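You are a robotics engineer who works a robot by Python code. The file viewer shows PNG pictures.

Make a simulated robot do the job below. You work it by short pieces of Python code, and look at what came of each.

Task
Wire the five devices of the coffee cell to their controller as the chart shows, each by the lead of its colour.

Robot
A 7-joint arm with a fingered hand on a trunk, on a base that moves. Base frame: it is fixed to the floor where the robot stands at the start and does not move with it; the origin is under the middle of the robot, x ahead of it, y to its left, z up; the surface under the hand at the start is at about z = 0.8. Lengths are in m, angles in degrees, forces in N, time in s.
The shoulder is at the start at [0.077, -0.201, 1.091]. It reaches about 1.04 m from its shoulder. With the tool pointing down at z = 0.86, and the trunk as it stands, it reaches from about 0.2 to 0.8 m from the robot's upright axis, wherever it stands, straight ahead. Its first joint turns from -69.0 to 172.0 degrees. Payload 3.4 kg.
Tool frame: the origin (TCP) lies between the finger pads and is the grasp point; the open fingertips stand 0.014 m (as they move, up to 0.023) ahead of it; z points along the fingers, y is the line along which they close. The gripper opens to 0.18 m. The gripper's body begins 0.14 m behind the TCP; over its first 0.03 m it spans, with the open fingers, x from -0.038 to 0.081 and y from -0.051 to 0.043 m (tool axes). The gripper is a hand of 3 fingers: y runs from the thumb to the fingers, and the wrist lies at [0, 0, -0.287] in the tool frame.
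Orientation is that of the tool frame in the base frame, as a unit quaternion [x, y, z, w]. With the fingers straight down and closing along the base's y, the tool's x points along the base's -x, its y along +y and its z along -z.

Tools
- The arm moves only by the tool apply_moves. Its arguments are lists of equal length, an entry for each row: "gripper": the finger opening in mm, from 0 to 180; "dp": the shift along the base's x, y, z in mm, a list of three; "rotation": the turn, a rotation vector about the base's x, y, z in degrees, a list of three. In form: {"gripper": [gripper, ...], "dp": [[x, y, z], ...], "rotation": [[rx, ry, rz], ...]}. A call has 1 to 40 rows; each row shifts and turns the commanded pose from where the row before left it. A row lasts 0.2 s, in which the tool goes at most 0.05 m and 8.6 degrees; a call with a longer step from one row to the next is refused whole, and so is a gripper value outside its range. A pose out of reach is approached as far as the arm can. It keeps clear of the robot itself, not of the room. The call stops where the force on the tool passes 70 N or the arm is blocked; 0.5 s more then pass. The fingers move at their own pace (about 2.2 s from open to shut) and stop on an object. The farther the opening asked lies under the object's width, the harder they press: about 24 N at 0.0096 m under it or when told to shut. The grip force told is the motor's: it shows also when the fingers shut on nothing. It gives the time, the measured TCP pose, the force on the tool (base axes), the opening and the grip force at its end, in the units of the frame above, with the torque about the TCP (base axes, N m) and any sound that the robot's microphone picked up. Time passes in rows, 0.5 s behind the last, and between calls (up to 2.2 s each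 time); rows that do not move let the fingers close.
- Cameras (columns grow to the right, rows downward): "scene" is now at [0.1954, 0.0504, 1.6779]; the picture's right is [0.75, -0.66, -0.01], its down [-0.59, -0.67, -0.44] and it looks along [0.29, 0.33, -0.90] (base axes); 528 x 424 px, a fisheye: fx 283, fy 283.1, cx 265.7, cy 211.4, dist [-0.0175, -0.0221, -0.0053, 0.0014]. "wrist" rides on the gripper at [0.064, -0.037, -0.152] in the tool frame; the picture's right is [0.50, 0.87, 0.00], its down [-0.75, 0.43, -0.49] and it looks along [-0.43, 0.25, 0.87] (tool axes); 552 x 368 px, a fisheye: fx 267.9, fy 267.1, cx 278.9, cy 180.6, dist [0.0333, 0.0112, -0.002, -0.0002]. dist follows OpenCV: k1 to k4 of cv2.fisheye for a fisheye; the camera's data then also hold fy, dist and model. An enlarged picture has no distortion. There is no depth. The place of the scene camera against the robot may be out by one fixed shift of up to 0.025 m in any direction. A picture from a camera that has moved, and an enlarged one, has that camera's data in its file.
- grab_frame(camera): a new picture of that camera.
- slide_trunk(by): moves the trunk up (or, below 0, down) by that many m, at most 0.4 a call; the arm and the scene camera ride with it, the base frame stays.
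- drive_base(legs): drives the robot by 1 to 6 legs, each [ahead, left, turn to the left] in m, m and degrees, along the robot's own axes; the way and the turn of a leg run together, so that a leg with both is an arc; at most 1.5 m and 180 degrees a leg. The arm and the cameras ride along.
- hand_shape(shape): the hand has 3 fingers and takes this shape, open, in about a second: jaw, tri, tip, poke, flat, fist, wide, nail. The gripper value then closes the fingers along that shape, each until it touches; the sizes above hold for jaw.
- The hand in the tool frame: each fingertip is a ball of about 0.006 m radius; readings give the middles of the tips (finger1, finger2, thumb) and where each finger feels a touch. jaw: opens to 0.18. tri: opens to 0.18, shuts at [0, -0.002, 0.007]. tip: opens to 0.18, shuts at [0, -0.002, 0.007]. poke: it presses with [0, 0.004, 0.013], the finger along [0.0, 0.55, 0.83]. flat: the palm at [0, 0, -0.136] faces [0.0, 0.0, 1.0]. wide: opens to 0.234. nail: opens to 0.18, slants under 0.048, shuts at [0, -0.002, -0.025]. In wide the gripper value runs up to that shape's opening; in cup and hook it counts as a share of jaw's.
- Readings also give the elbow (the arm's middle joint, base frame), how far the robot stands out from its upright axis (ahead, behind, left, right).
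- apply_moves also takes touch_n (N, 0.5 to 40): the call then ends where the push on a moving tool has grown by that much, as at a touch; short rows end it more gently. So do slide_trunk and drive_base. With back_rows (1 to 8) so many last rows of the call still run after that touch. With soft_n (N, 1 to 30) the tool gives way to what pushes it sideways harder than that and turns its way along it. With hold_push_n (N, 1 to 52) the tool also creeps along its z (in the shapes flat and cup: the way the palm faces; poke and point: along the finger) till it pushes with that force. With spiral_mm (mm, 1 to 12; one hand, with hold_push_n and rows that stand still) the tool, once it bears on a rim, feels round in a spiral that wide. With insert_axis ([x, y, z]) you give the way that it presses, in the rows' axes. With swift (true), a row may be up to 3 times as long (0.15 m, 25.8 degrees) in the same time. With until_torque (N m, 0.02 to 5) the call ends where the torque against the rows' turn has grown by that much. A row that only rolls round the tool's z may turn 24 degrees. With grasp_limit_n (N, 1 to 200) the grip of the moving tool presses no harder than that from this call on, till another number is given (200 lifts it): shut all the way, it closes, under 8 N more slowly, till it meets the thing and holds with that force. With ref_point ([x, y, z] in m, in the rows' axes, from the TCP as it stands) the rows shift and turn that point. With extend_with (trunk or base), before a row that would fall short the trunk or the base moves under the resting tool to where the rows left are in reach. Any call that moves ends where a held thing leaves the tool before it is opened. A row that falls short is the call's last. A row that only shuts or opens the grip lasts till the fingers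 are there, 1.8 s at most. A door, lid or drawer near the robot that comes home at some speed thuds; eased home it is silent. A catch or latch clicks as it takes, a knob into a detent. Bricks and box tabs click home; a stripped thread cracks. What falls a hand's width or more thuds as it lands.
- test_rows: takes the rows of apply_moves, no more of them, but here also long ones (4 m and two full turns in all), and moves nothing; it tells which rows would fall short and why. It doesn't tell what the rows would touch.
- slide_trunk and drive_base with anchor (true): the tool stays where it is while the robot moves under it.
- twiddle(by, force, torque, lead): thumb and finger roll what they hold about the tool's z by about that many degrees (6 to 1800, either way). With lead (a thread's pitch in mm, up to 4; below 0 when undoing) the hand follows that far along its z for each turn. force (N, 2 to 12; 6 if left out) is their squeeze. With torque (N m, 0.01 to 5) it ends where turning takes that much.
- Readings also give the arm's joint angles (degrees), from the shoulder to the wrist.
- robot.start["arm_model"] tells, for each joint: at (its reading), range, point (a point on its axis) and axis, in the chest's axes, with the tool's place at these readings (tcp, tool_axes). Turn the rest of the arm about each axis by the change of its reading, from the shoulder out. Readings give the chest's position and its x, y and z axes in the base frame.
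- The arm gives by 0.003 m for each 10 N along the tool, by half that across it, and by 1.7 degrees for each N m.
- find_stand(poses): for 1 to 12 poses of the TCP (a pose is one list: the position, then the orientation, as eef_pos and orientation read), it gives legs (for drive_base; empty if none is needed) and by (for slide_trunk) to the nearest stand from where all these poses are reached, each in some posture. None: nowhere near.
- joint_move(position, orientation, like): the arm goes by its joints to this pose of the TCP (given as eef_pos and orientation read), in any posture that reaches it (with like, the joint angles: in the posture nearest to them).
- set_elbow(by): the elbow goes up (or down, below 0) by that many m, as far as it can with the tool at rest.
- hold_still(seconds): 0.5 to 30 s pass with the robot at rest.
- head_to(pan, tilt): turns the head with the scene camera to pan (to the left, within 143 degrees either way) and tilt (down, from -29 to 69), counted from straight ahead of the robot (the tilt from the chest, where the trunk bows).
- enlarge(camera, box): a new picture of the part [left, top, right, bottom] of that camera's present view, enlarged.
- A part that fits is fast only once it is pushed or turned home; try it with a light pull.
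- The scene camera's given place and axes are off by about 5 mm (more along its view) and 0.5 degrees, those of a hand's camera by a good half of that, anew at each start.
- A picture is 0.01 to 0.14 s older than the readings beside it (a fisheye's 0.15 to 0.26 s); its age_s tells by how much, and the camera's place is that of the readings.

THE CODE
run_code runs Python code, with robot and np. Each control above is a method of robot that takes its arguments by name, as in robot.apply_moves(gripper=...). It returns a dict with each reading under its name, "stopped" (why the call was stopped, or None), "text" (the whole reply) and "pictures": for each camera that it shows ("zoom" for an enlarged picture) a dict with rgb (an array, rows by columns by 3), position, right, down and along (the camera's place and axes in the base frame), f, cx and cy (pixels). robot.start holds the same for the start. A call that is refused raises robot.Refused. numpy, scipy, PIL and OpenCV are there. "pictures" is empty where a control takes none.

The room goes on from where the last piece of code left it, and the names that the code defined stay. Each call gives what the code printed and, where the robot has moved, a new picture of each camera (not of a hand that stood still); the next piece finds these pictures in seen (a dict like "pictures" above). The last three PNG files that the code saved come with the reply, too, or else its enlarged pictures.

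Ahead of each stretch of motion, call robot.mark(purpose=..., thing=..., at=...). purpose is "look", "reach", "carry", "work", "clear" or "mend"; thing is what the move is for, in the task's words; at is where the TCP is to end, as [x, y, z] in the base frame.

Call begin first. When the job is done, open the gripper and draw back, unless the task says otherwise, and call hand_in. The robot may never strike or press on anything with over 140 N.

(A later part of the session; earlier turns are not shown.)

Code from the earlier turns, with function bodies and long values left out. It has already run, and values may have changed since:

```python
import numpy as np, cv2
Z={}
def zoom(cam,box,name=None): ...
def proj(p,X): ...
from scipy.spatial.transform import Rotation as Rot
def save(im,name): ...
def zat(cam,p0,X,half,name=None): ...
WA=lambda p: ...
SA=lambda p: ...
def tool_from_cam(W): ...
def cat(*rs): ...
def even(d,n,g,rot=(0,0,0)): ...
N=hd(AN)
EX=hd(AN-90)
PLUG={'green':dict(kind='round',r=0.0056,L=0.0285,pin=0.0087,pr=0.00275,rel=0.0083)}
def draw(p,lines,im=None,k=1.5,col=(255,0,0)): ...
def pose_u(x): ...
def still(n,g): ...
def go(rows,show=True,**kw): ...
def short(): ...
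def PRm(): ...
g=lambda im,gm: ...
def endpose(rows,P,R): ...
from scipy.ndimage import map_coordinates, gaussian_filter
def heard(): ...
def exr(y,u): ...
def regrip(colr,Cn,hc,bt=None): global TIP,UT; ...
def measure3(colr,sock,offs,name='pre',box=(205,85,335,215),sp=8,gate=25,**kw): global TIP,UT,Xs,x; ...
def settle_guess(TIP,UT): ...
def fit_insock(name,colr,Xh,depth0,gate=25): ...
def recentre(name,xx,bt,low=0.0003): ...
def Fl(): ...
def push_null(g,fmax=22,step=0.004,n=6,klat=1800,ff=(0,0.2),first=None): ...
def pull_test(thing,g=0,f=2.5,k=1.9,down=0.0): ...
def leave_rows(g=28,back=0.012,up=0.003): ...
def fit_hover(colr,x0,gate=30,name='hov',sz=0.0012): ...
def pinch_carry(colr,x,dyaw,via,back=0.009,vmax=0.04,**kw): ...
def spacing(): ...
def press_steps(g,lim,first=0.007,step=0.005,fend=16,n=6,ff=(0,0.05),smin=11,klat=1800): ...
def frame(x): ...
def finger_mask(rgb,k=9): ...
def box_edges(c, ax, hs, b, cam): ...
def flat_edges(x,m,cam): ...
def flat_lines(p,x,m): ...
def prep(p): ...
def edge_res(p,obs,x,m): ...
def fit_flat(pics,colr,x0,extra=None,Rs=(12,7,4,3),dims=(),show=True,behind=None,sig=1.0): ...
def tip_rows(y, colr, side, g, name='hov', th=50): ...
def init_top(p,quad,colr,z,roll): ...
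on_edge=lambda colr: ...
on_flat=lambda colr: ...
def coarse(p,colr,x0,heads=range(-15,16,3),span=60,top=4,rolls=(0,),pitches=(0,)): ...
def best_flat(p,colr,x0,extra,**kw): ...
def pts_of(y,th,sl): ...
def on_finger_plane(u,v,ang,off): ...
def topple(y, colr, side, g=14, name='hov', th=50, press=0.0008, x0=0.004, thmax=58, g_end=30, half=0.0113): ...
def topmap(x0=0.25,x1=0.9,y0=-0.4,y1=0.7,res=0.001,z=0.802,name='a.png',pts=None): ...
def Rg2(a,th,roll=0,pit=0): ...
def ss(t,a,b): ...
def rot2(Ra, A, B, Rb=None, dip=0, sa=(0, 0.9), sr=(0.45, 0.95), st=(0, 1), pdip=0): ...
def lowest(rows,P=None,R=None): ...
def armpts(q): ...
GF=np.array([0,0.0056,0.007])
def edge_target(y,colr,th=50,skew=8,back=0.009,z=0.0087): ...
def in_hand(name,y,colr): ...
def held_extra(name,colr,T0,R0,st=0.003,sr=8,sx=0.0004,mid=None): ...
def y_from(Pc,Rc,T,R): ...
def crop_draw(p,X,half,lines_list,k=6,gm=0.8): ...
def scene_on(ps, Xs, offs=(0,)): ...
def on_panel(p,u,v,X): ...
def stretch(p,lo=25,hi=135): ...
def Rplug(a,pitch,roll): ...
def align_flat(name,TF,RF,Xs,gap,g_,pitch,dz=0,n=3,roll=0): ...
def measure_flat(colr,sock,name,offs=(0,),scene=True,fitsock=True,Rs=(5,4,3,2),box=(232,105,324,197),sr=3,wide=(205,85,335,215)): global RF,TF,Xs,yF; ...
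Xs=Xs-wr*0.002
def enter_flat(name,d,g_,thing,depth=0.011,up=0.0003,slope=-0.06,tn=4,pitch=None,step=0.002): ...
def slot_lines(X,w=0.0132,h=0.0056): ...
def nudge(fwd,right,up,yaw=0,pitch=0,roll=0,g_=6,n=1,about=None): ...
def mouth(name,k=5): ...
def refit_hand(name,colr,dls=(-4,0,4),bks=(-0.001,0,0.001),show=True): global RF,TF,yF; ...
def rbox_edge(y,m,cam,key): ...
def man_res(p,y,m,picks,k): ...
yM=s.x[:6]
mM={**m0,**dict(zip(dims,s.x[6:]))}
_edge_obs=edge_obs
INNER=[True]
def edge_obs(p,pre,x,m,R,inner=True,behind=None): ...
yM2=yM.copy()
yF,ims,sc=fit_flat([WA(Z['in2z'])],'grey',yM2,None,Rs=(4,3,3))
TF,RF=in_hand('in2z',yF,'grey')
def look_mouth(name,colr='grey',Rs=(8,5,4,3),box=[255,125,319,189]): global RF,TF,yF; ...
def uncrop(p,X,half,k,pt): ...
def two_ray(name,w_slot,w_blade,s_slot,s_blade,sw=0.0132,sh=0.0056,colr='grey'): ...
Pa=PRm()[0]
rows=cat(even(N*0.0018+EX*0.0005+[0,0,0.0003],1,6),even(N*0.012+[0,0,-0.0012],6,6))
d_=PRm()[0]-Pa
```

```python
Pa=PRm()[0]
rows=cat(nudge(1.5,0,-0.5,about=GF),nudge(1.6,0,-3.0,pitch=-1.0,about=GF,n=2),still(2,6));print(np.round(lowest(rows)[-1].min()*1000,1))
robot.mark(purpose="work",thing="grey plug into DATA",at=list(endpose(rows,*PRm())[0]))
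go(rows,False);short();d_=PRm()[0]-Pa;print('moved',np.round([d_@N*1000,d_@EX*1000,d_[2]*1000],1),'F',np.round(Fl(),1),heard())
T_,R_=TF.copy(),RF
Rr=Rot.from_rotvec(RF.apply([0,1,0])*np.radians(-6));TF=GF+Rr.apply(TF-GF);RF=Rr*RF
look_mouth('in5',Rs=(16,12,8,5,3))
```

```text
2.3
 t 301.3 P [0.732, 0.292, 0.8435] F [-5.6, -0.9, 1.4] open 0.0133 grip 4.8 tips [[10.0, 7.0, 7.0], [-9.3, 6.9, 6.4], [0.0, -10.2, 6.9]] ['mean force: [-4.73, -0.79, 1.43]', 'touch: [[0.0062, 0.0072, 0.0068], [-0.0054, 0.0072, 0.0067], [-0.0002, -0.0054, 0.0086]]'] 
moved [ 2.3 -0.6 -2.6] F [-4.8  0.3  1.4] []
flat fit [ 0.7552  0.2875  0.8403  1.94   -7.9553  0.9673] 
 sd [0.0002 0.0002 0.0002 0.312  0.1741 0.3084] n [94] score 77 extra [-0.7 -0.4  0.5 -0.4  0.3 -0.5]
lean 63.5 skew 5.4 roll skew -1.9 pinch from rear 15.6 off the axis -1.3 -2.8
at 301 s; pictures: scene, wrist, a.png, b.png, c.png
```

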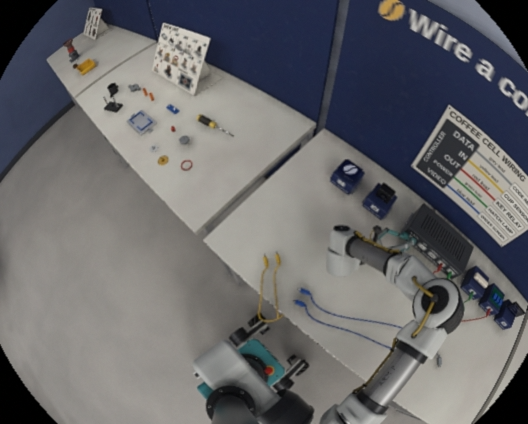

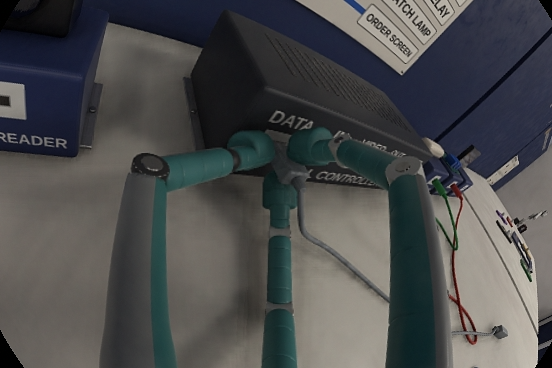

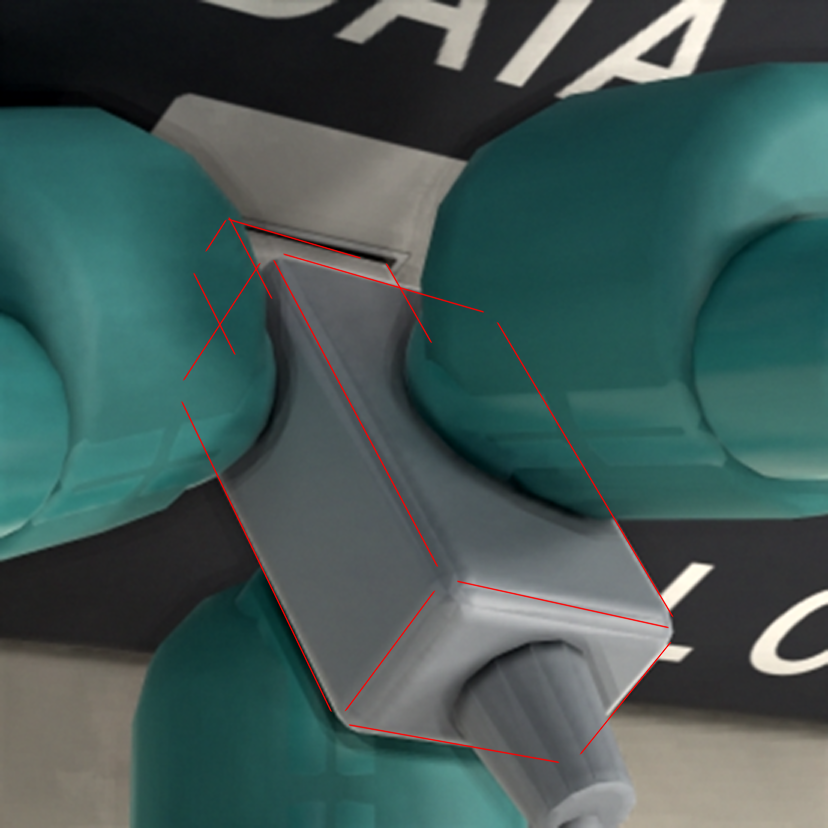

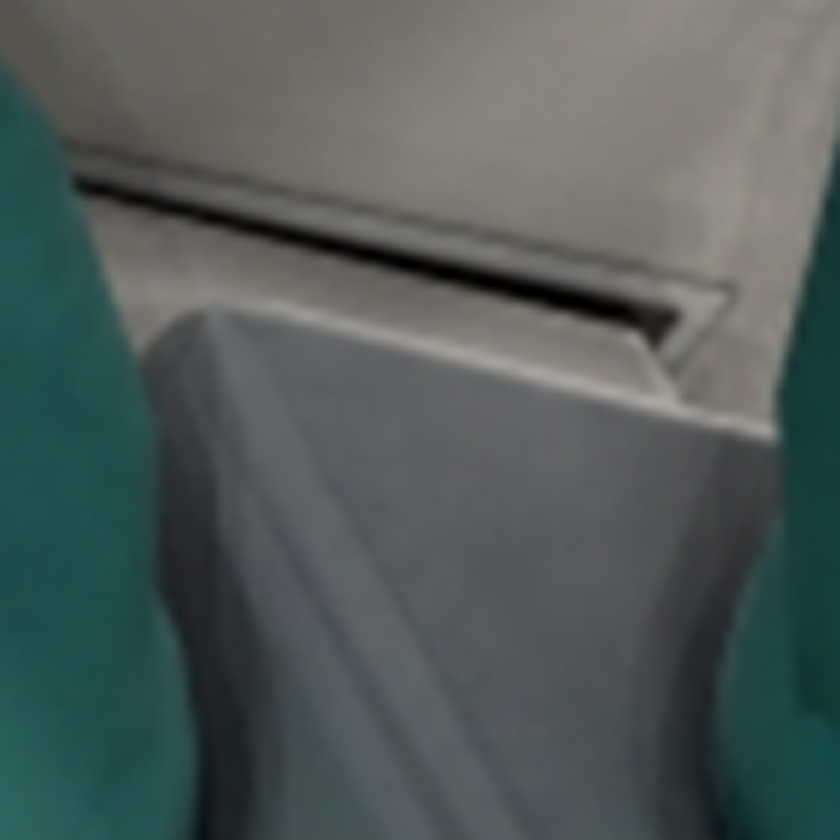

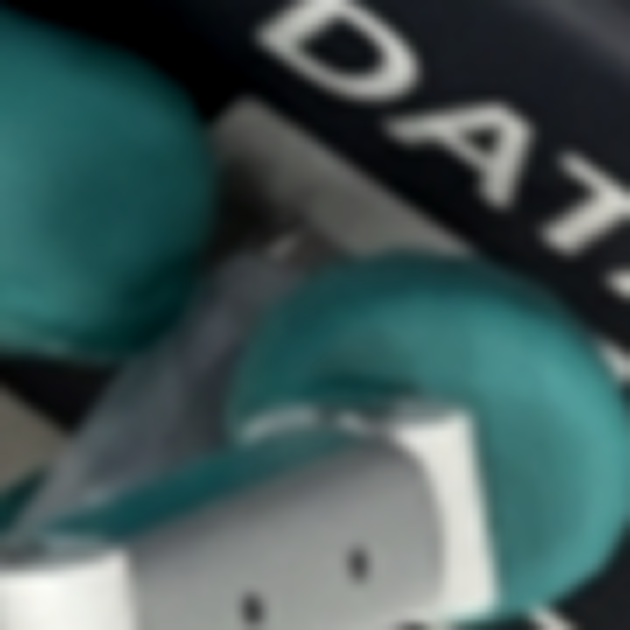

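```python
Pa=PRm()[0]
rows=cat(nudge(0,1.2,-2.9,pitch=-1.0,about=GF,n=2),still(2,6));print(np.round(lowest(rows)[-1].min()*1000,1))
robot.mark(purpose="work",thing="grey plug into DATA",at=list(endpose(rows,*PRm())[0]))
go(rows,False);short();d_=PRm()[0]-Pa;print('moved',np.round([d_@N*1000,d_@EX*1000,d_[2]*1000],1),'F',np.round(Fl(),1),heard())
Rr=Rot.from_rotvec(RF.apply([0,1,0])*np.radians(-5))*Rot.from_rotvec(RF.apply([0,0,1])*np.radians(3));TF=GF+Rr.apply(TF-GF);RF=Rr*RF
look_mouth('in6',Rs=(16,12,8,5,3))
```

```text
1.6
 t 302.2 P [0.7324, 0.2922, 0.8404] F [-4.3, 0.0, 2.4] open 0.0136 grip 5.0 tips [[10.0, 7.0, 7.0], [-10.0, 6.1, 5.9], [0.0, -10.2, 6.9]] ['mean force: [-4.45, -0.33, 2.69]', 'touch: [[0.0076, 0.0069, 0.0072], [-0.0061, 0.0076, 0.005], [-0.0002, -0.0049, 0.0086]]'] 
moved [ 0.5  0.6 -2.5] F [-4.5 -0.1  2.7] []
flat fit [ 0.7564  0.2855  0.8398  2.212  -2.855   1.794 ] 
 sd [0.0002 0.0002 0.0002 0.2576 0.1806 0.301 ] n [115] score 97 extra [-0.6 -0.2 -0.2  0.3 -0.3 -0.4]
lean 63.2 skew 11.6 roll skew -0.9 pinch from rear 15.0 off the axis -0.6 -2.5
at 302 s; pictures: scene, wrist, a.png, b.png, c.png
```

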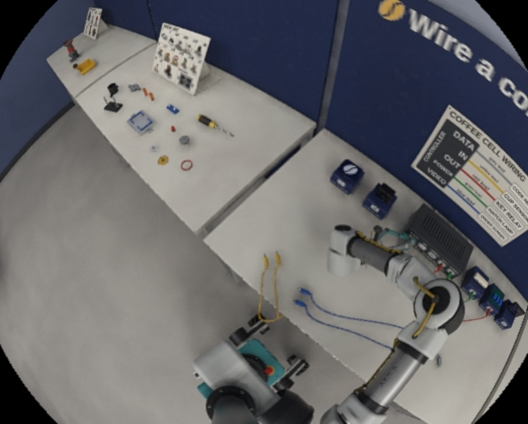

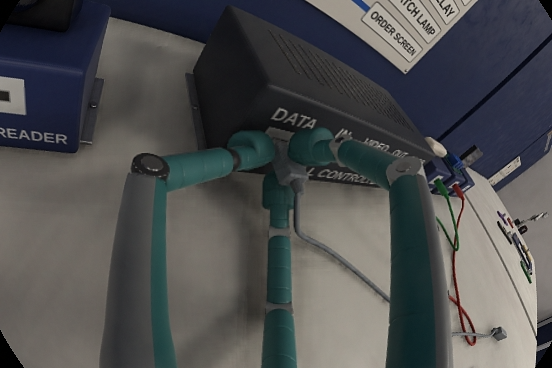

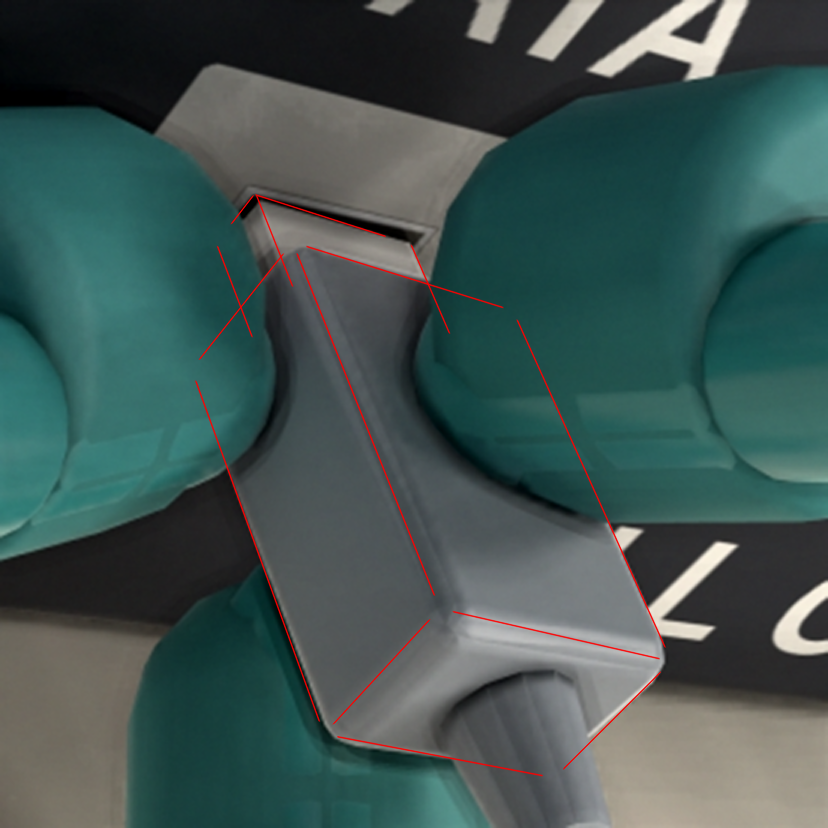

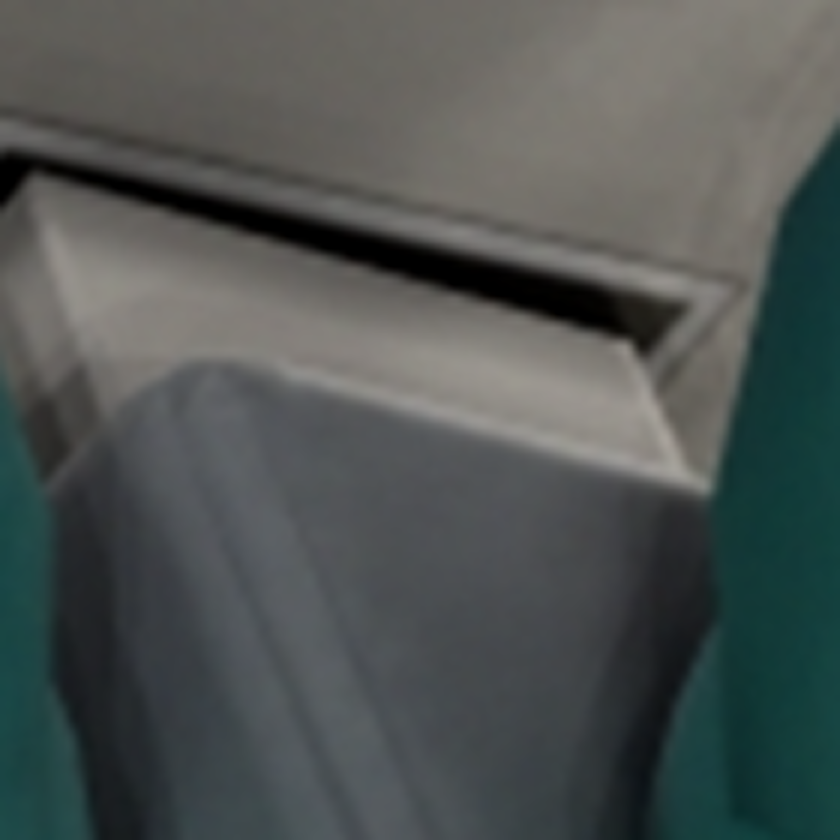

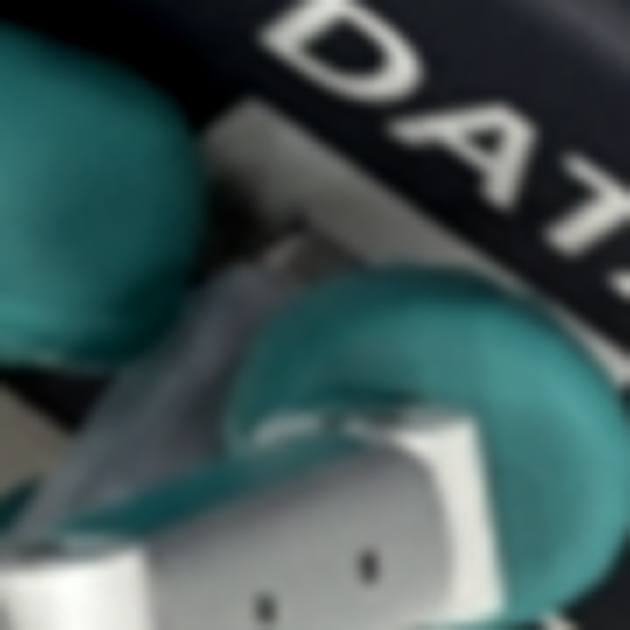

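```python
Pa=PRm()[0]
rows=cat(nudge(0.2,0,1.2,yaw=3.3,roll=-2.0,n=2),still(2,6));print(np.round(lowest(rows)[-1].min()*1000,1))
robot.mark(purpose="work",thing="grey plug into DATA",at=list(endpose(rows,*PRm())[0]))
go(rows,False);short();d_=PRm()[0]-Pa;print('moved',np.round([d_@N*1000,d_@EX*1000,d_[2]*1000],1),'F',np.round(Fl(),1),heard())
look_mouth('in7',Rs=(16,12,8,5,3))
```

```text
2.6
 t 303.1 P [0.7306, 0.29, 0.8413] F [-4.2, 0.8, 1.5] open 0.0137 grip 5.3 tips [[10.0, 7.0, 7.0], [-10.0, 6.1, 5.9], [0.0, -10.2, 6.9]] ['mean force: [-3.79, 0.44, 1.04]', 'touch: [[0.0058, 0.0072, 0.0074], [-0.0061, 0.0073, 0.0056], [0.0005, -0.0059, 0.0092]]'] 
moved [-1.3  1.4  0.8] F [-3.7 -0.8  1. ] []
flat fit [ 0.7561  0.2862  0.8403  5.2506 -3.9303  0.1371] 
 sd [0.0002 0.0002 0.0002 0.2698 0.1601 0.2946] n [112] score 98 extra [-0.6 -0.3  0.   0.1  0.2 -0. ]
lean 63.3 skew 10.8 roll skew -0.6 pinch from rear 15.1 off the axis -0.8 -2.4
at 303 s; pictures: scene, wrist, a.png, b.png, c.png
```

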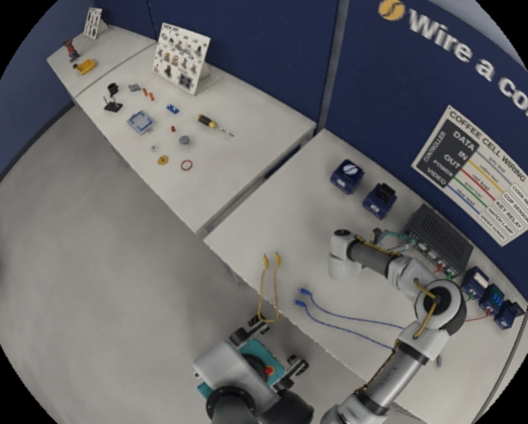

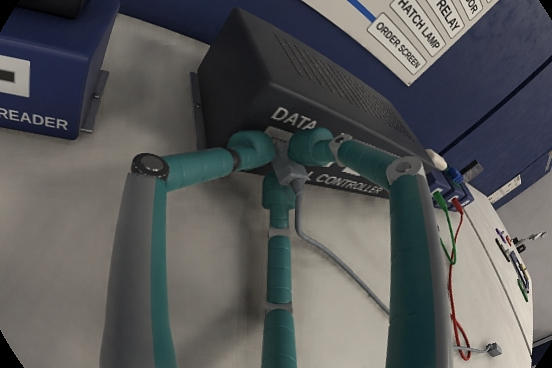

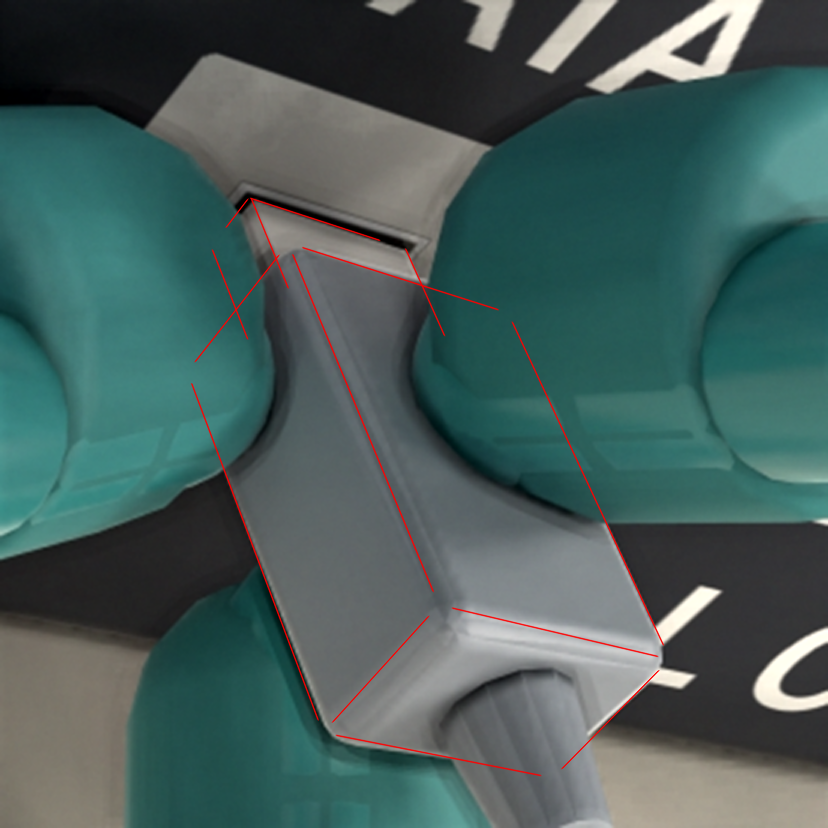

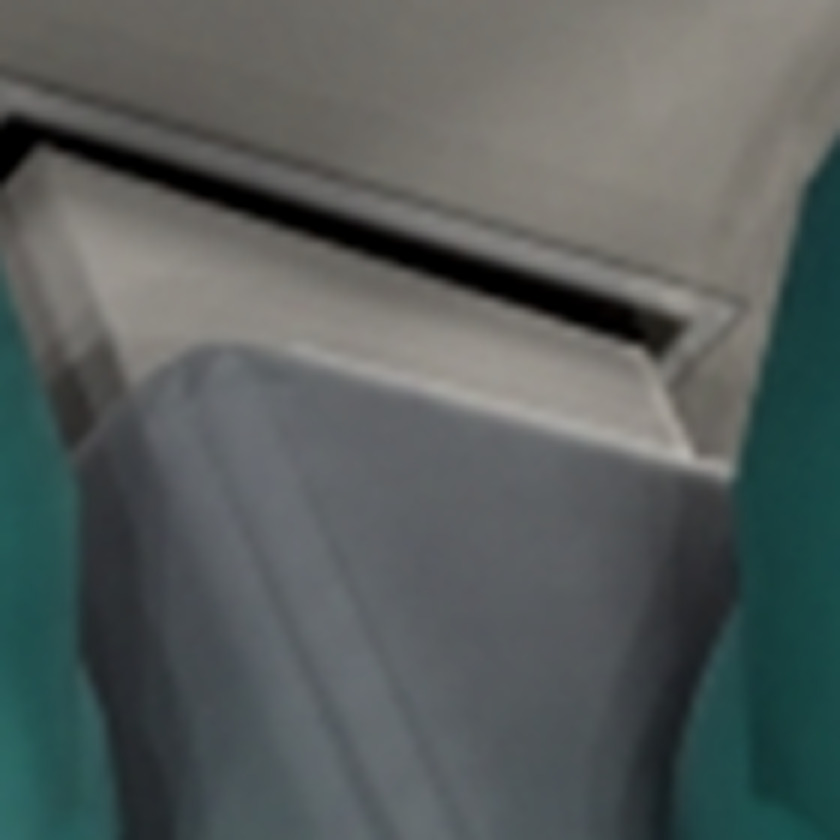

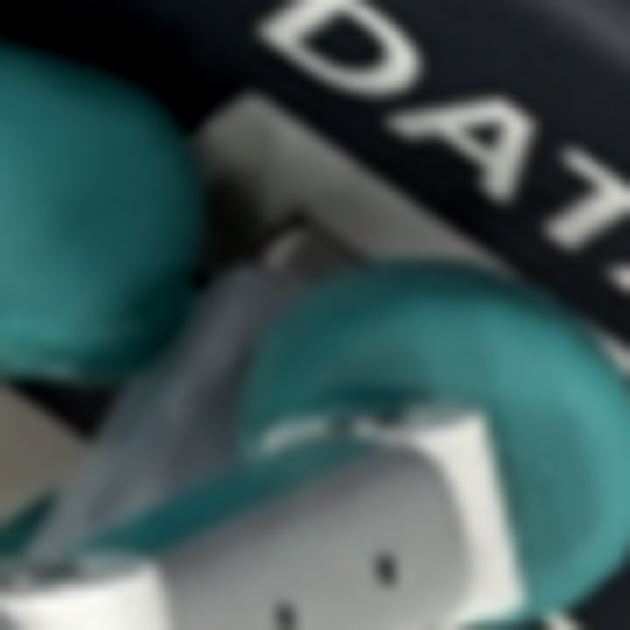

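```python
Pa=PRm()[0]
rows=cat(nudge(0.0,-0.3,1.3,n=1),still(3,6))
robot.mark(purpose="work",thing="grey plug into DATA",at=list(endpose(rows,*PRm())[0]))
go(rows,False);short();d_=PRm()[0]-Pa;print('moved',np.round([d_@N*1000,d_@EX*1000,d_[2]*1000],1),'F',np.round(Fl(),1),heard())
look_mouth('in8',Rs=(16,12,8,5,3))
```

```text
t 304.1 P [0.7312, 0.2912, 0.8428] F [-3.6, -1.2, 0.7] open 0.0132 grip 4.8 tips [[11.0, 6.8, 6.4], [-10.1, 7.4, 6.6], [0.0, -10.2, 6.9]] ['mean force: [-3.89, 0.07, 0.71]', 'touch: [[0.007, 0.0069, 0.0072], [-0.0054, 0.0071, 0.0062], [-0.0002, -0.0057, 0.0089]]'] 
moved [ 0.7 -0.7  1.2] F [-3.9 -0.5  0.7] []
flat fit [ 0.7568  0.2867  0.8408  6.2829 -5.7064 -0.0173] 
 sd [0.0002 0.0002 0.0002 0.2925 0.1634 0.2891] n [110] score 98 extra [-0.6 -0.2 -0.  -0.1  0.4  0.1]
lean 62.5 skew 9.1 roll skew -1.0 pinch from rear 15.0 off the axis -0.6 -2.6
at 304 s; pictures: scene, wrist, a.png, b.png, c.png
```

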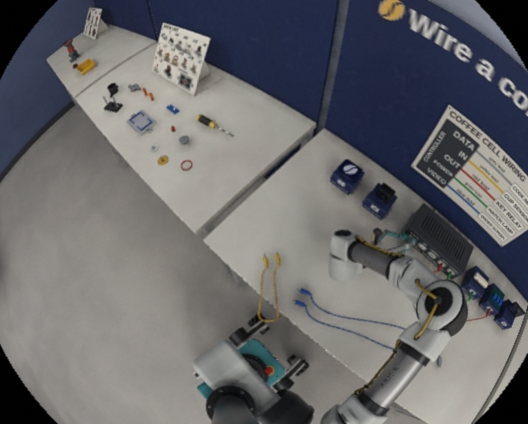

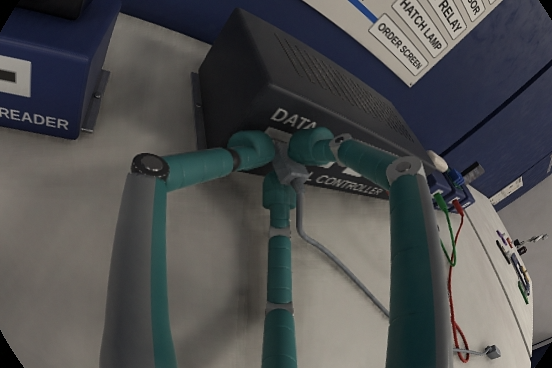

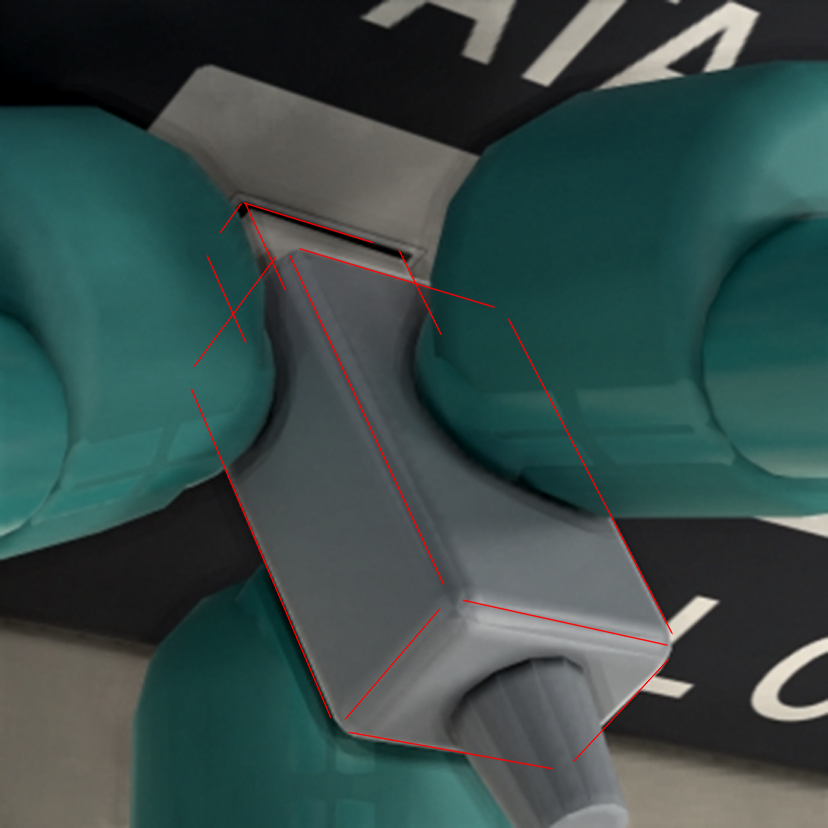

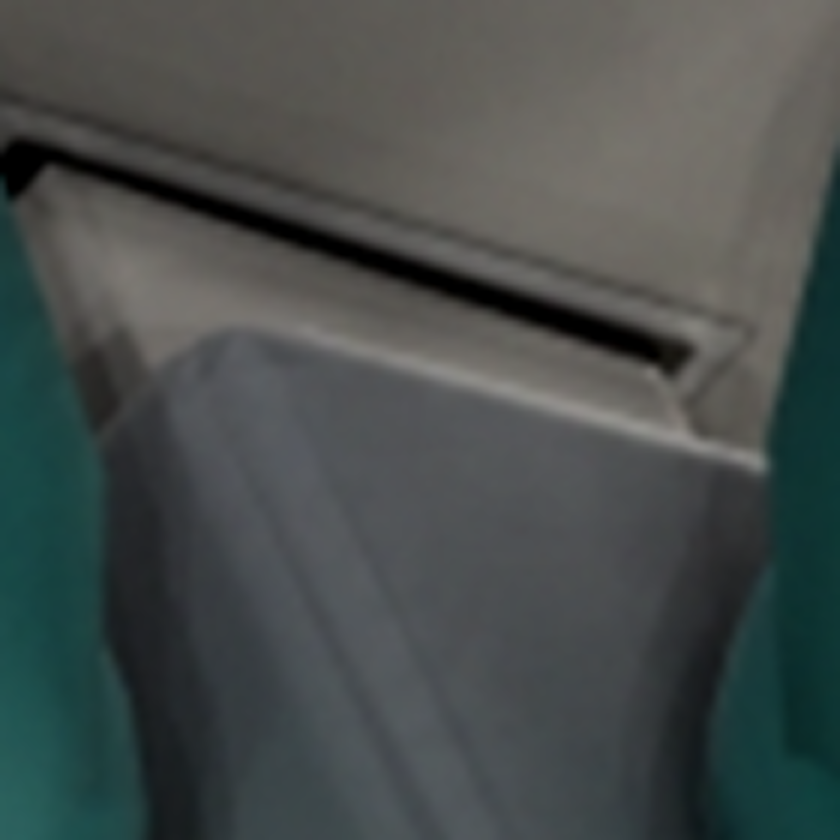

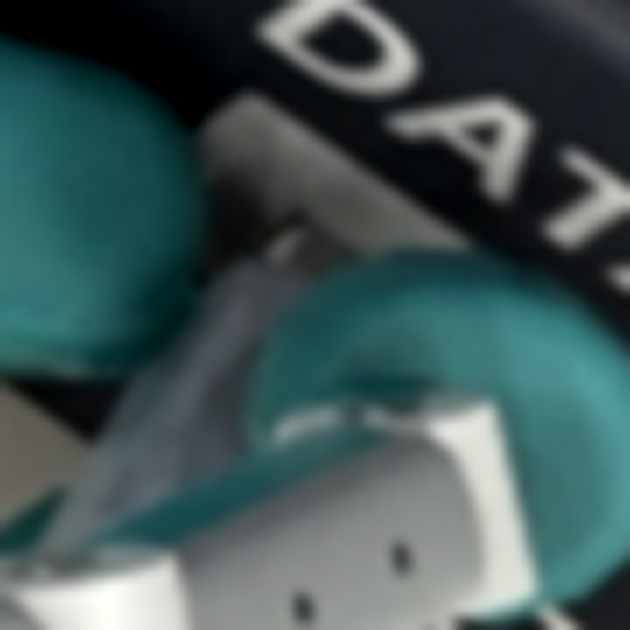

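```python
def exposed(name,y,colr='grey',show=True):
    p=WA(Z[name]);m=PLUG[colr];u,s_,up=frame(y);F=y[:3]-u*m['pin'];f=cv2.GaussianBlur(p['rgb'].astype(np.float32).mean(2),(0,0),0.6);out=[]
    for off in (0.002,0,-0.002,-0.004):
        t=np.linspace(0.004,0.012,161);uv=proj(p,F+up*m['ph']/2+s_*off+t[:,None]*u);v=map_coordinates(f,[uv[:,1],uv[:,0]],order=1);dv=np.diff(v);k=dv.argmin();out.append(t[k]*1000)
    if show: print(name,'blade top seen up to',np.round(out,2),'pitch',round(y[4],1))
    return out
YS={'in3':[0.7539,0.2867,0.8412,5.2254,-10.451,-0.5887],'in4':[0.7541,0.2889,0.842,6.545,-11.7382,2.6973],'in5':[0.7552,0.2875,0.8403,1.94,-7.9553,0.9673],'in6':[0.7564,0.2855,0.8398,2.212,-2.855,1.794],'in7':[0.7561,0.2862,0.8403,5.2506,-3.9303,0.1371],'in8':list(yF)}
for k,v in YS.items():
    yy,_,_=fit_flat([WA(Z[k])],'grey',np.array(v),None,Rs=(3,2),show=False);exposed(k,yy)
p0=robot.grab_frame(camera='scene')['pictures']['scene'];pl=zat('scene',p0,[0.51,-0.12,0.806],30,'sL')
a=crop_draw(SA(pl),np.array([0.515,-0.115,0.806]),70,[],k=6,gm=0.9)[0];save(a,'a.png')
p=Z['now'];save(cv2.resize(g(p['rgb'],0.9)[355:525,110:280],None,fx=5,fy=5,interpolation=cv2.INTER_CUBIC),'b.png')
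pz=zoom('wrist',[465,325,525,368]);save(pz['rgb'],'c.png')
```

```text
in3 blade top seen up to [5.7  7.25 7.05 7.25] pitch -10.4
in4 blade top seen up to [5.5  6.35 6.2  6.5 ] pitch -11.8
in5 blade top seen up to [7.2  7.3  7.2  7.15] pitch -7.6
in6 blade top seen up to [7.6  7.55 7.75 7.8 ] pitch -2.9
in7 blade top seen up to [7.65 7.55 7.35 7.45] pitch -3.9
in8 blade top seen up to [7.05 6.85 6.95 6.75] pitch -5.7
at 304 s; pictures: a.png, b.png, c.png
```

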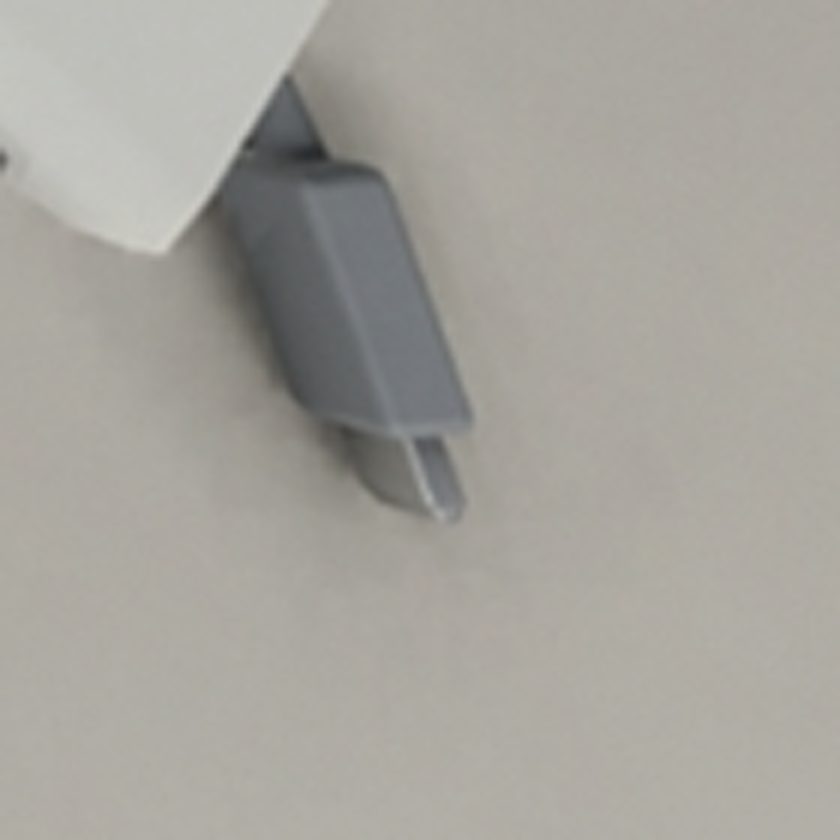

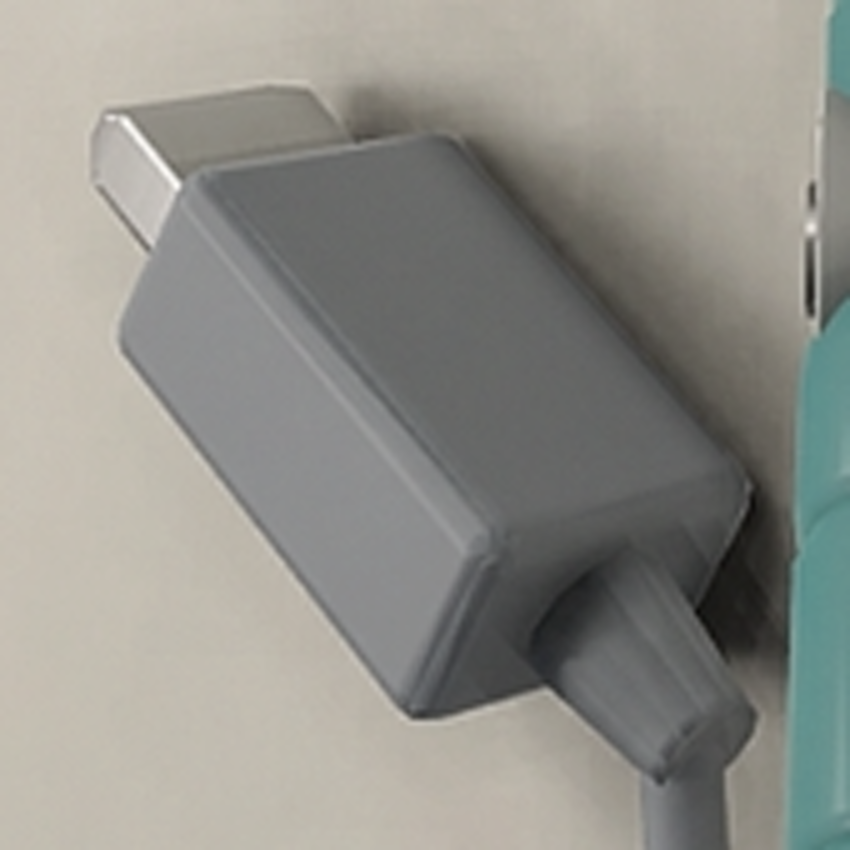

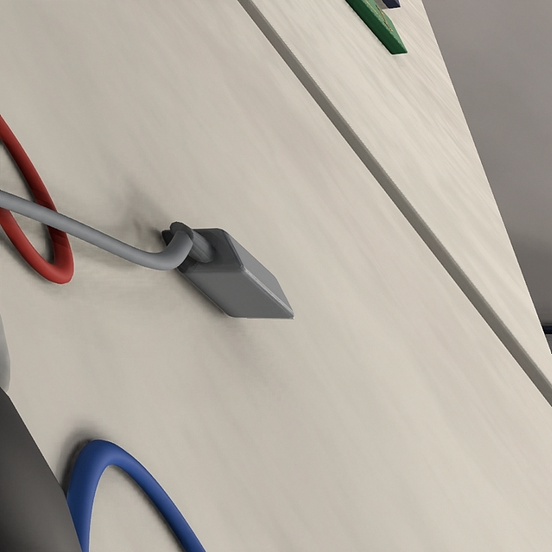

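```python
Pa=PRm()[0]
rows=cat(nudge(0.3,0,-0.5,n=1),still(1,6),nudge(3.2,0,-0.4,n=2),still(2,6))
robot.mark(purpose="work",thing="grey plug into DATA",at=list(endpose(rows,*PRm())[0]))
go(rows,False,grasp_limit_n=15);short();d_=PRm()[0]-Pa;print('moved',np.round([d_@N*1000,d_@EX*1000,d_[2]*1000],1),'F',np.round(Fl(),1),heard())
look_mouth('in9',Rs=(16,12,8,5,3));exposed('in9',yF)
```

```text
t 305.4 P [0.7331, 0.292, 0.8424] F [-8.1, 0.6, 1.9] open 0.014 grip 14.8 tips [[10.9, 6.9, 6.2], [-8.9, 6.4, 5.7], [-0.2, -5.8, 3.5]] ['mean force: [-7.26, 0.62, 2.34]', 'touch: [[0.0066, 0.0071, 0.0067], [-0.0058, 0.0066, 0.0051], [-0.0002, -0.0033, 0.0053]]'] 
moved [ 1.4  0.2 -0.5] F [-7.2 -1.3  2.3] []
flat fit [ 0.7509  0.2889  0.8441  1.1221 -9.59    2.2136] 
 sd [0.0004 0.0003 0.0003 0.3776 0.1628 0.3043] n [68] score 50 extra [-1.6 -2.1  2.6  1.   1.  -0.6]
lean 67.5 skew 5.2 roll skew 2.5 pinch from rear 22.8 off the axis -6.2 -6.5
in9 blade top seen up to [6.3  6.75 6.95 7.35] pitch -9.6
at 305 s; pictures: scene, wrist, a.png, b.png, c.png
```

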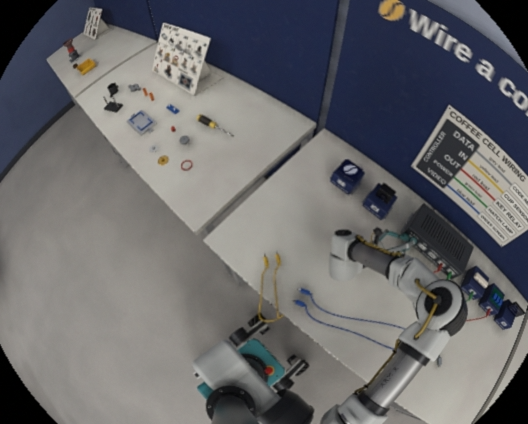

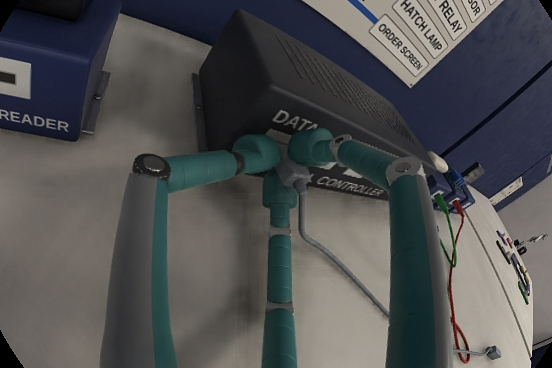

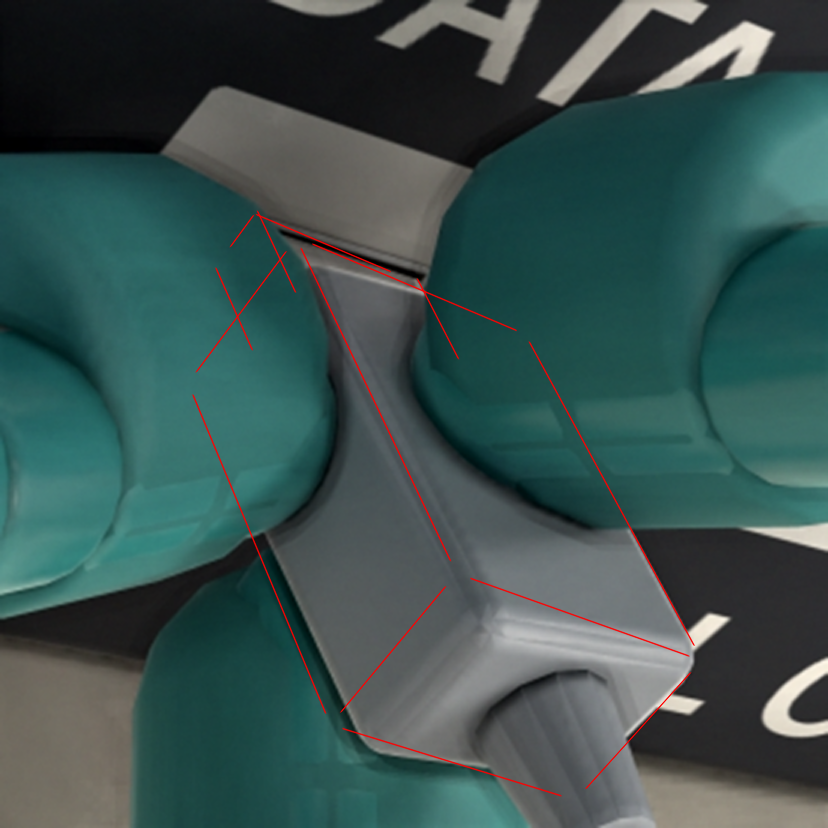

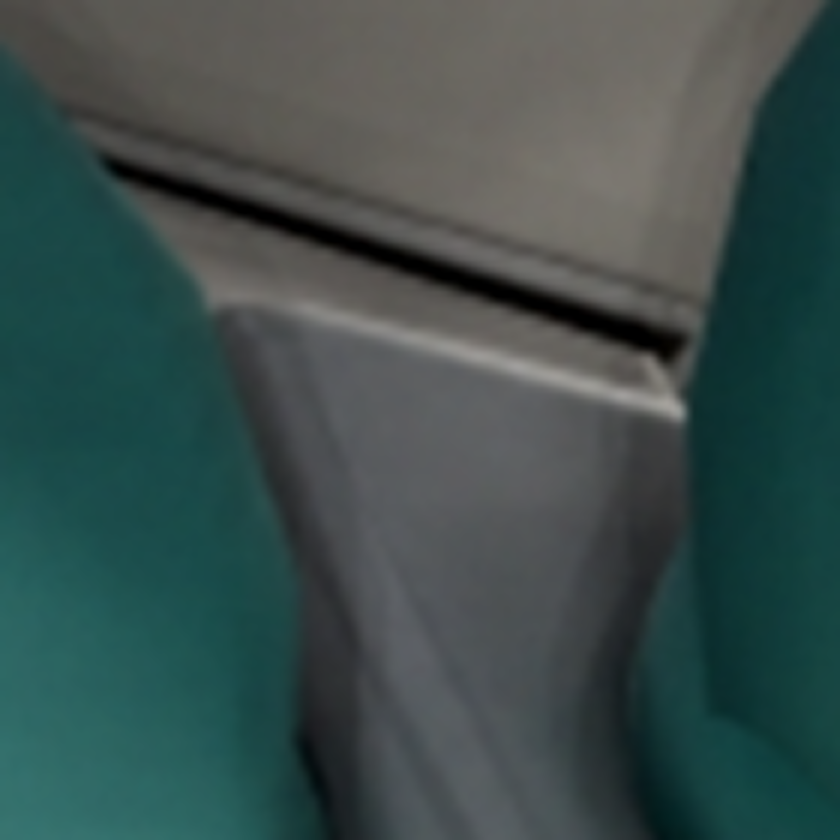

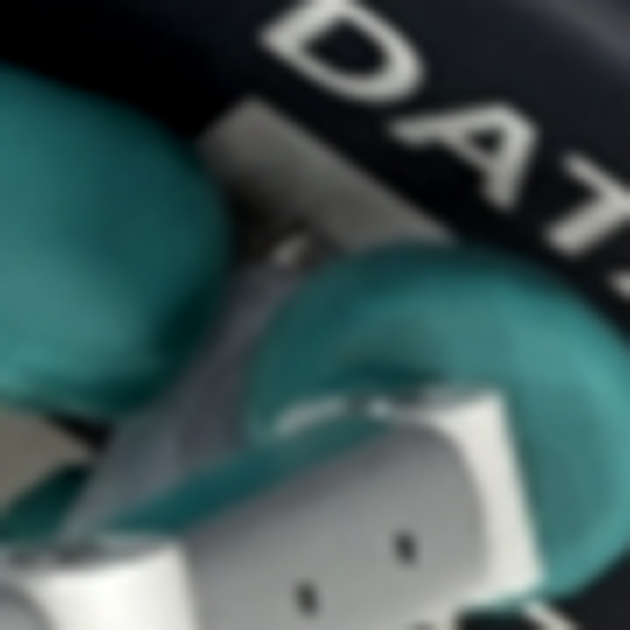

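```python
def multi_fit(name,colr,y0,n=24,sp=0.0012,sa=3,seed=0,extra=None,show=3,Rs=(14,9,5,3)):
    rng=np.random.default_rng(seed);p=WA(Z[name]);m=PLUG[colr];res=[]
    for i in range(n):
        y=np.array(y0,float);mid=y[:3]-pose_u(y)[0]*0.015
        if i: y[3:6]+=rng.normal(0,sa,3)*[1,0.7,0.5];mid=mid+rng.normal(0,sp,3)
        y[:3]=mid+pose_u(y)[0]*0.015
        try: res.append(fit_flat([p],colr,y,extra,Rs=Rs,show=False))
        except Exception as e: pass
    res.sort(key=lambda t:-t[2])
    for r_ in res[:show]: print(round(r_[2]),np.round(r_[0],4))
    return res[0][0]
y0=np.array([0.7575,0.2867,0.8408,9,-6.5,0]);yF=multi_fit('in9','grey',y0);TF,RF=in_hand('in9',yF,'grey');exposed('in9',yF)
q=stretch(WA(Z['in9']),15,170);save(draw(q,flat_lines(q,yF,PLUG['grey']),k=1.5),'a.png')
```

```text
66 [ 0.7563  0.2849  0.8402  5.7119 -7.0712  0.0458]
66 [ 0.7554  0.2858  0.8409  5.2714 -7.3263 -0.7244]
64 [  0.7398   0.2983   0.852   -4.1626 -11.8122  -5.3367]
lean 62.9 skew 7.7 roll skew -0.8 pinch from rear 16.6 off the axis -0.2 -3.0
in9 blade top seen up to [7.1  6.85 6.75 6.85] pitch -7.1
at 305 s; pictures: a.png
```

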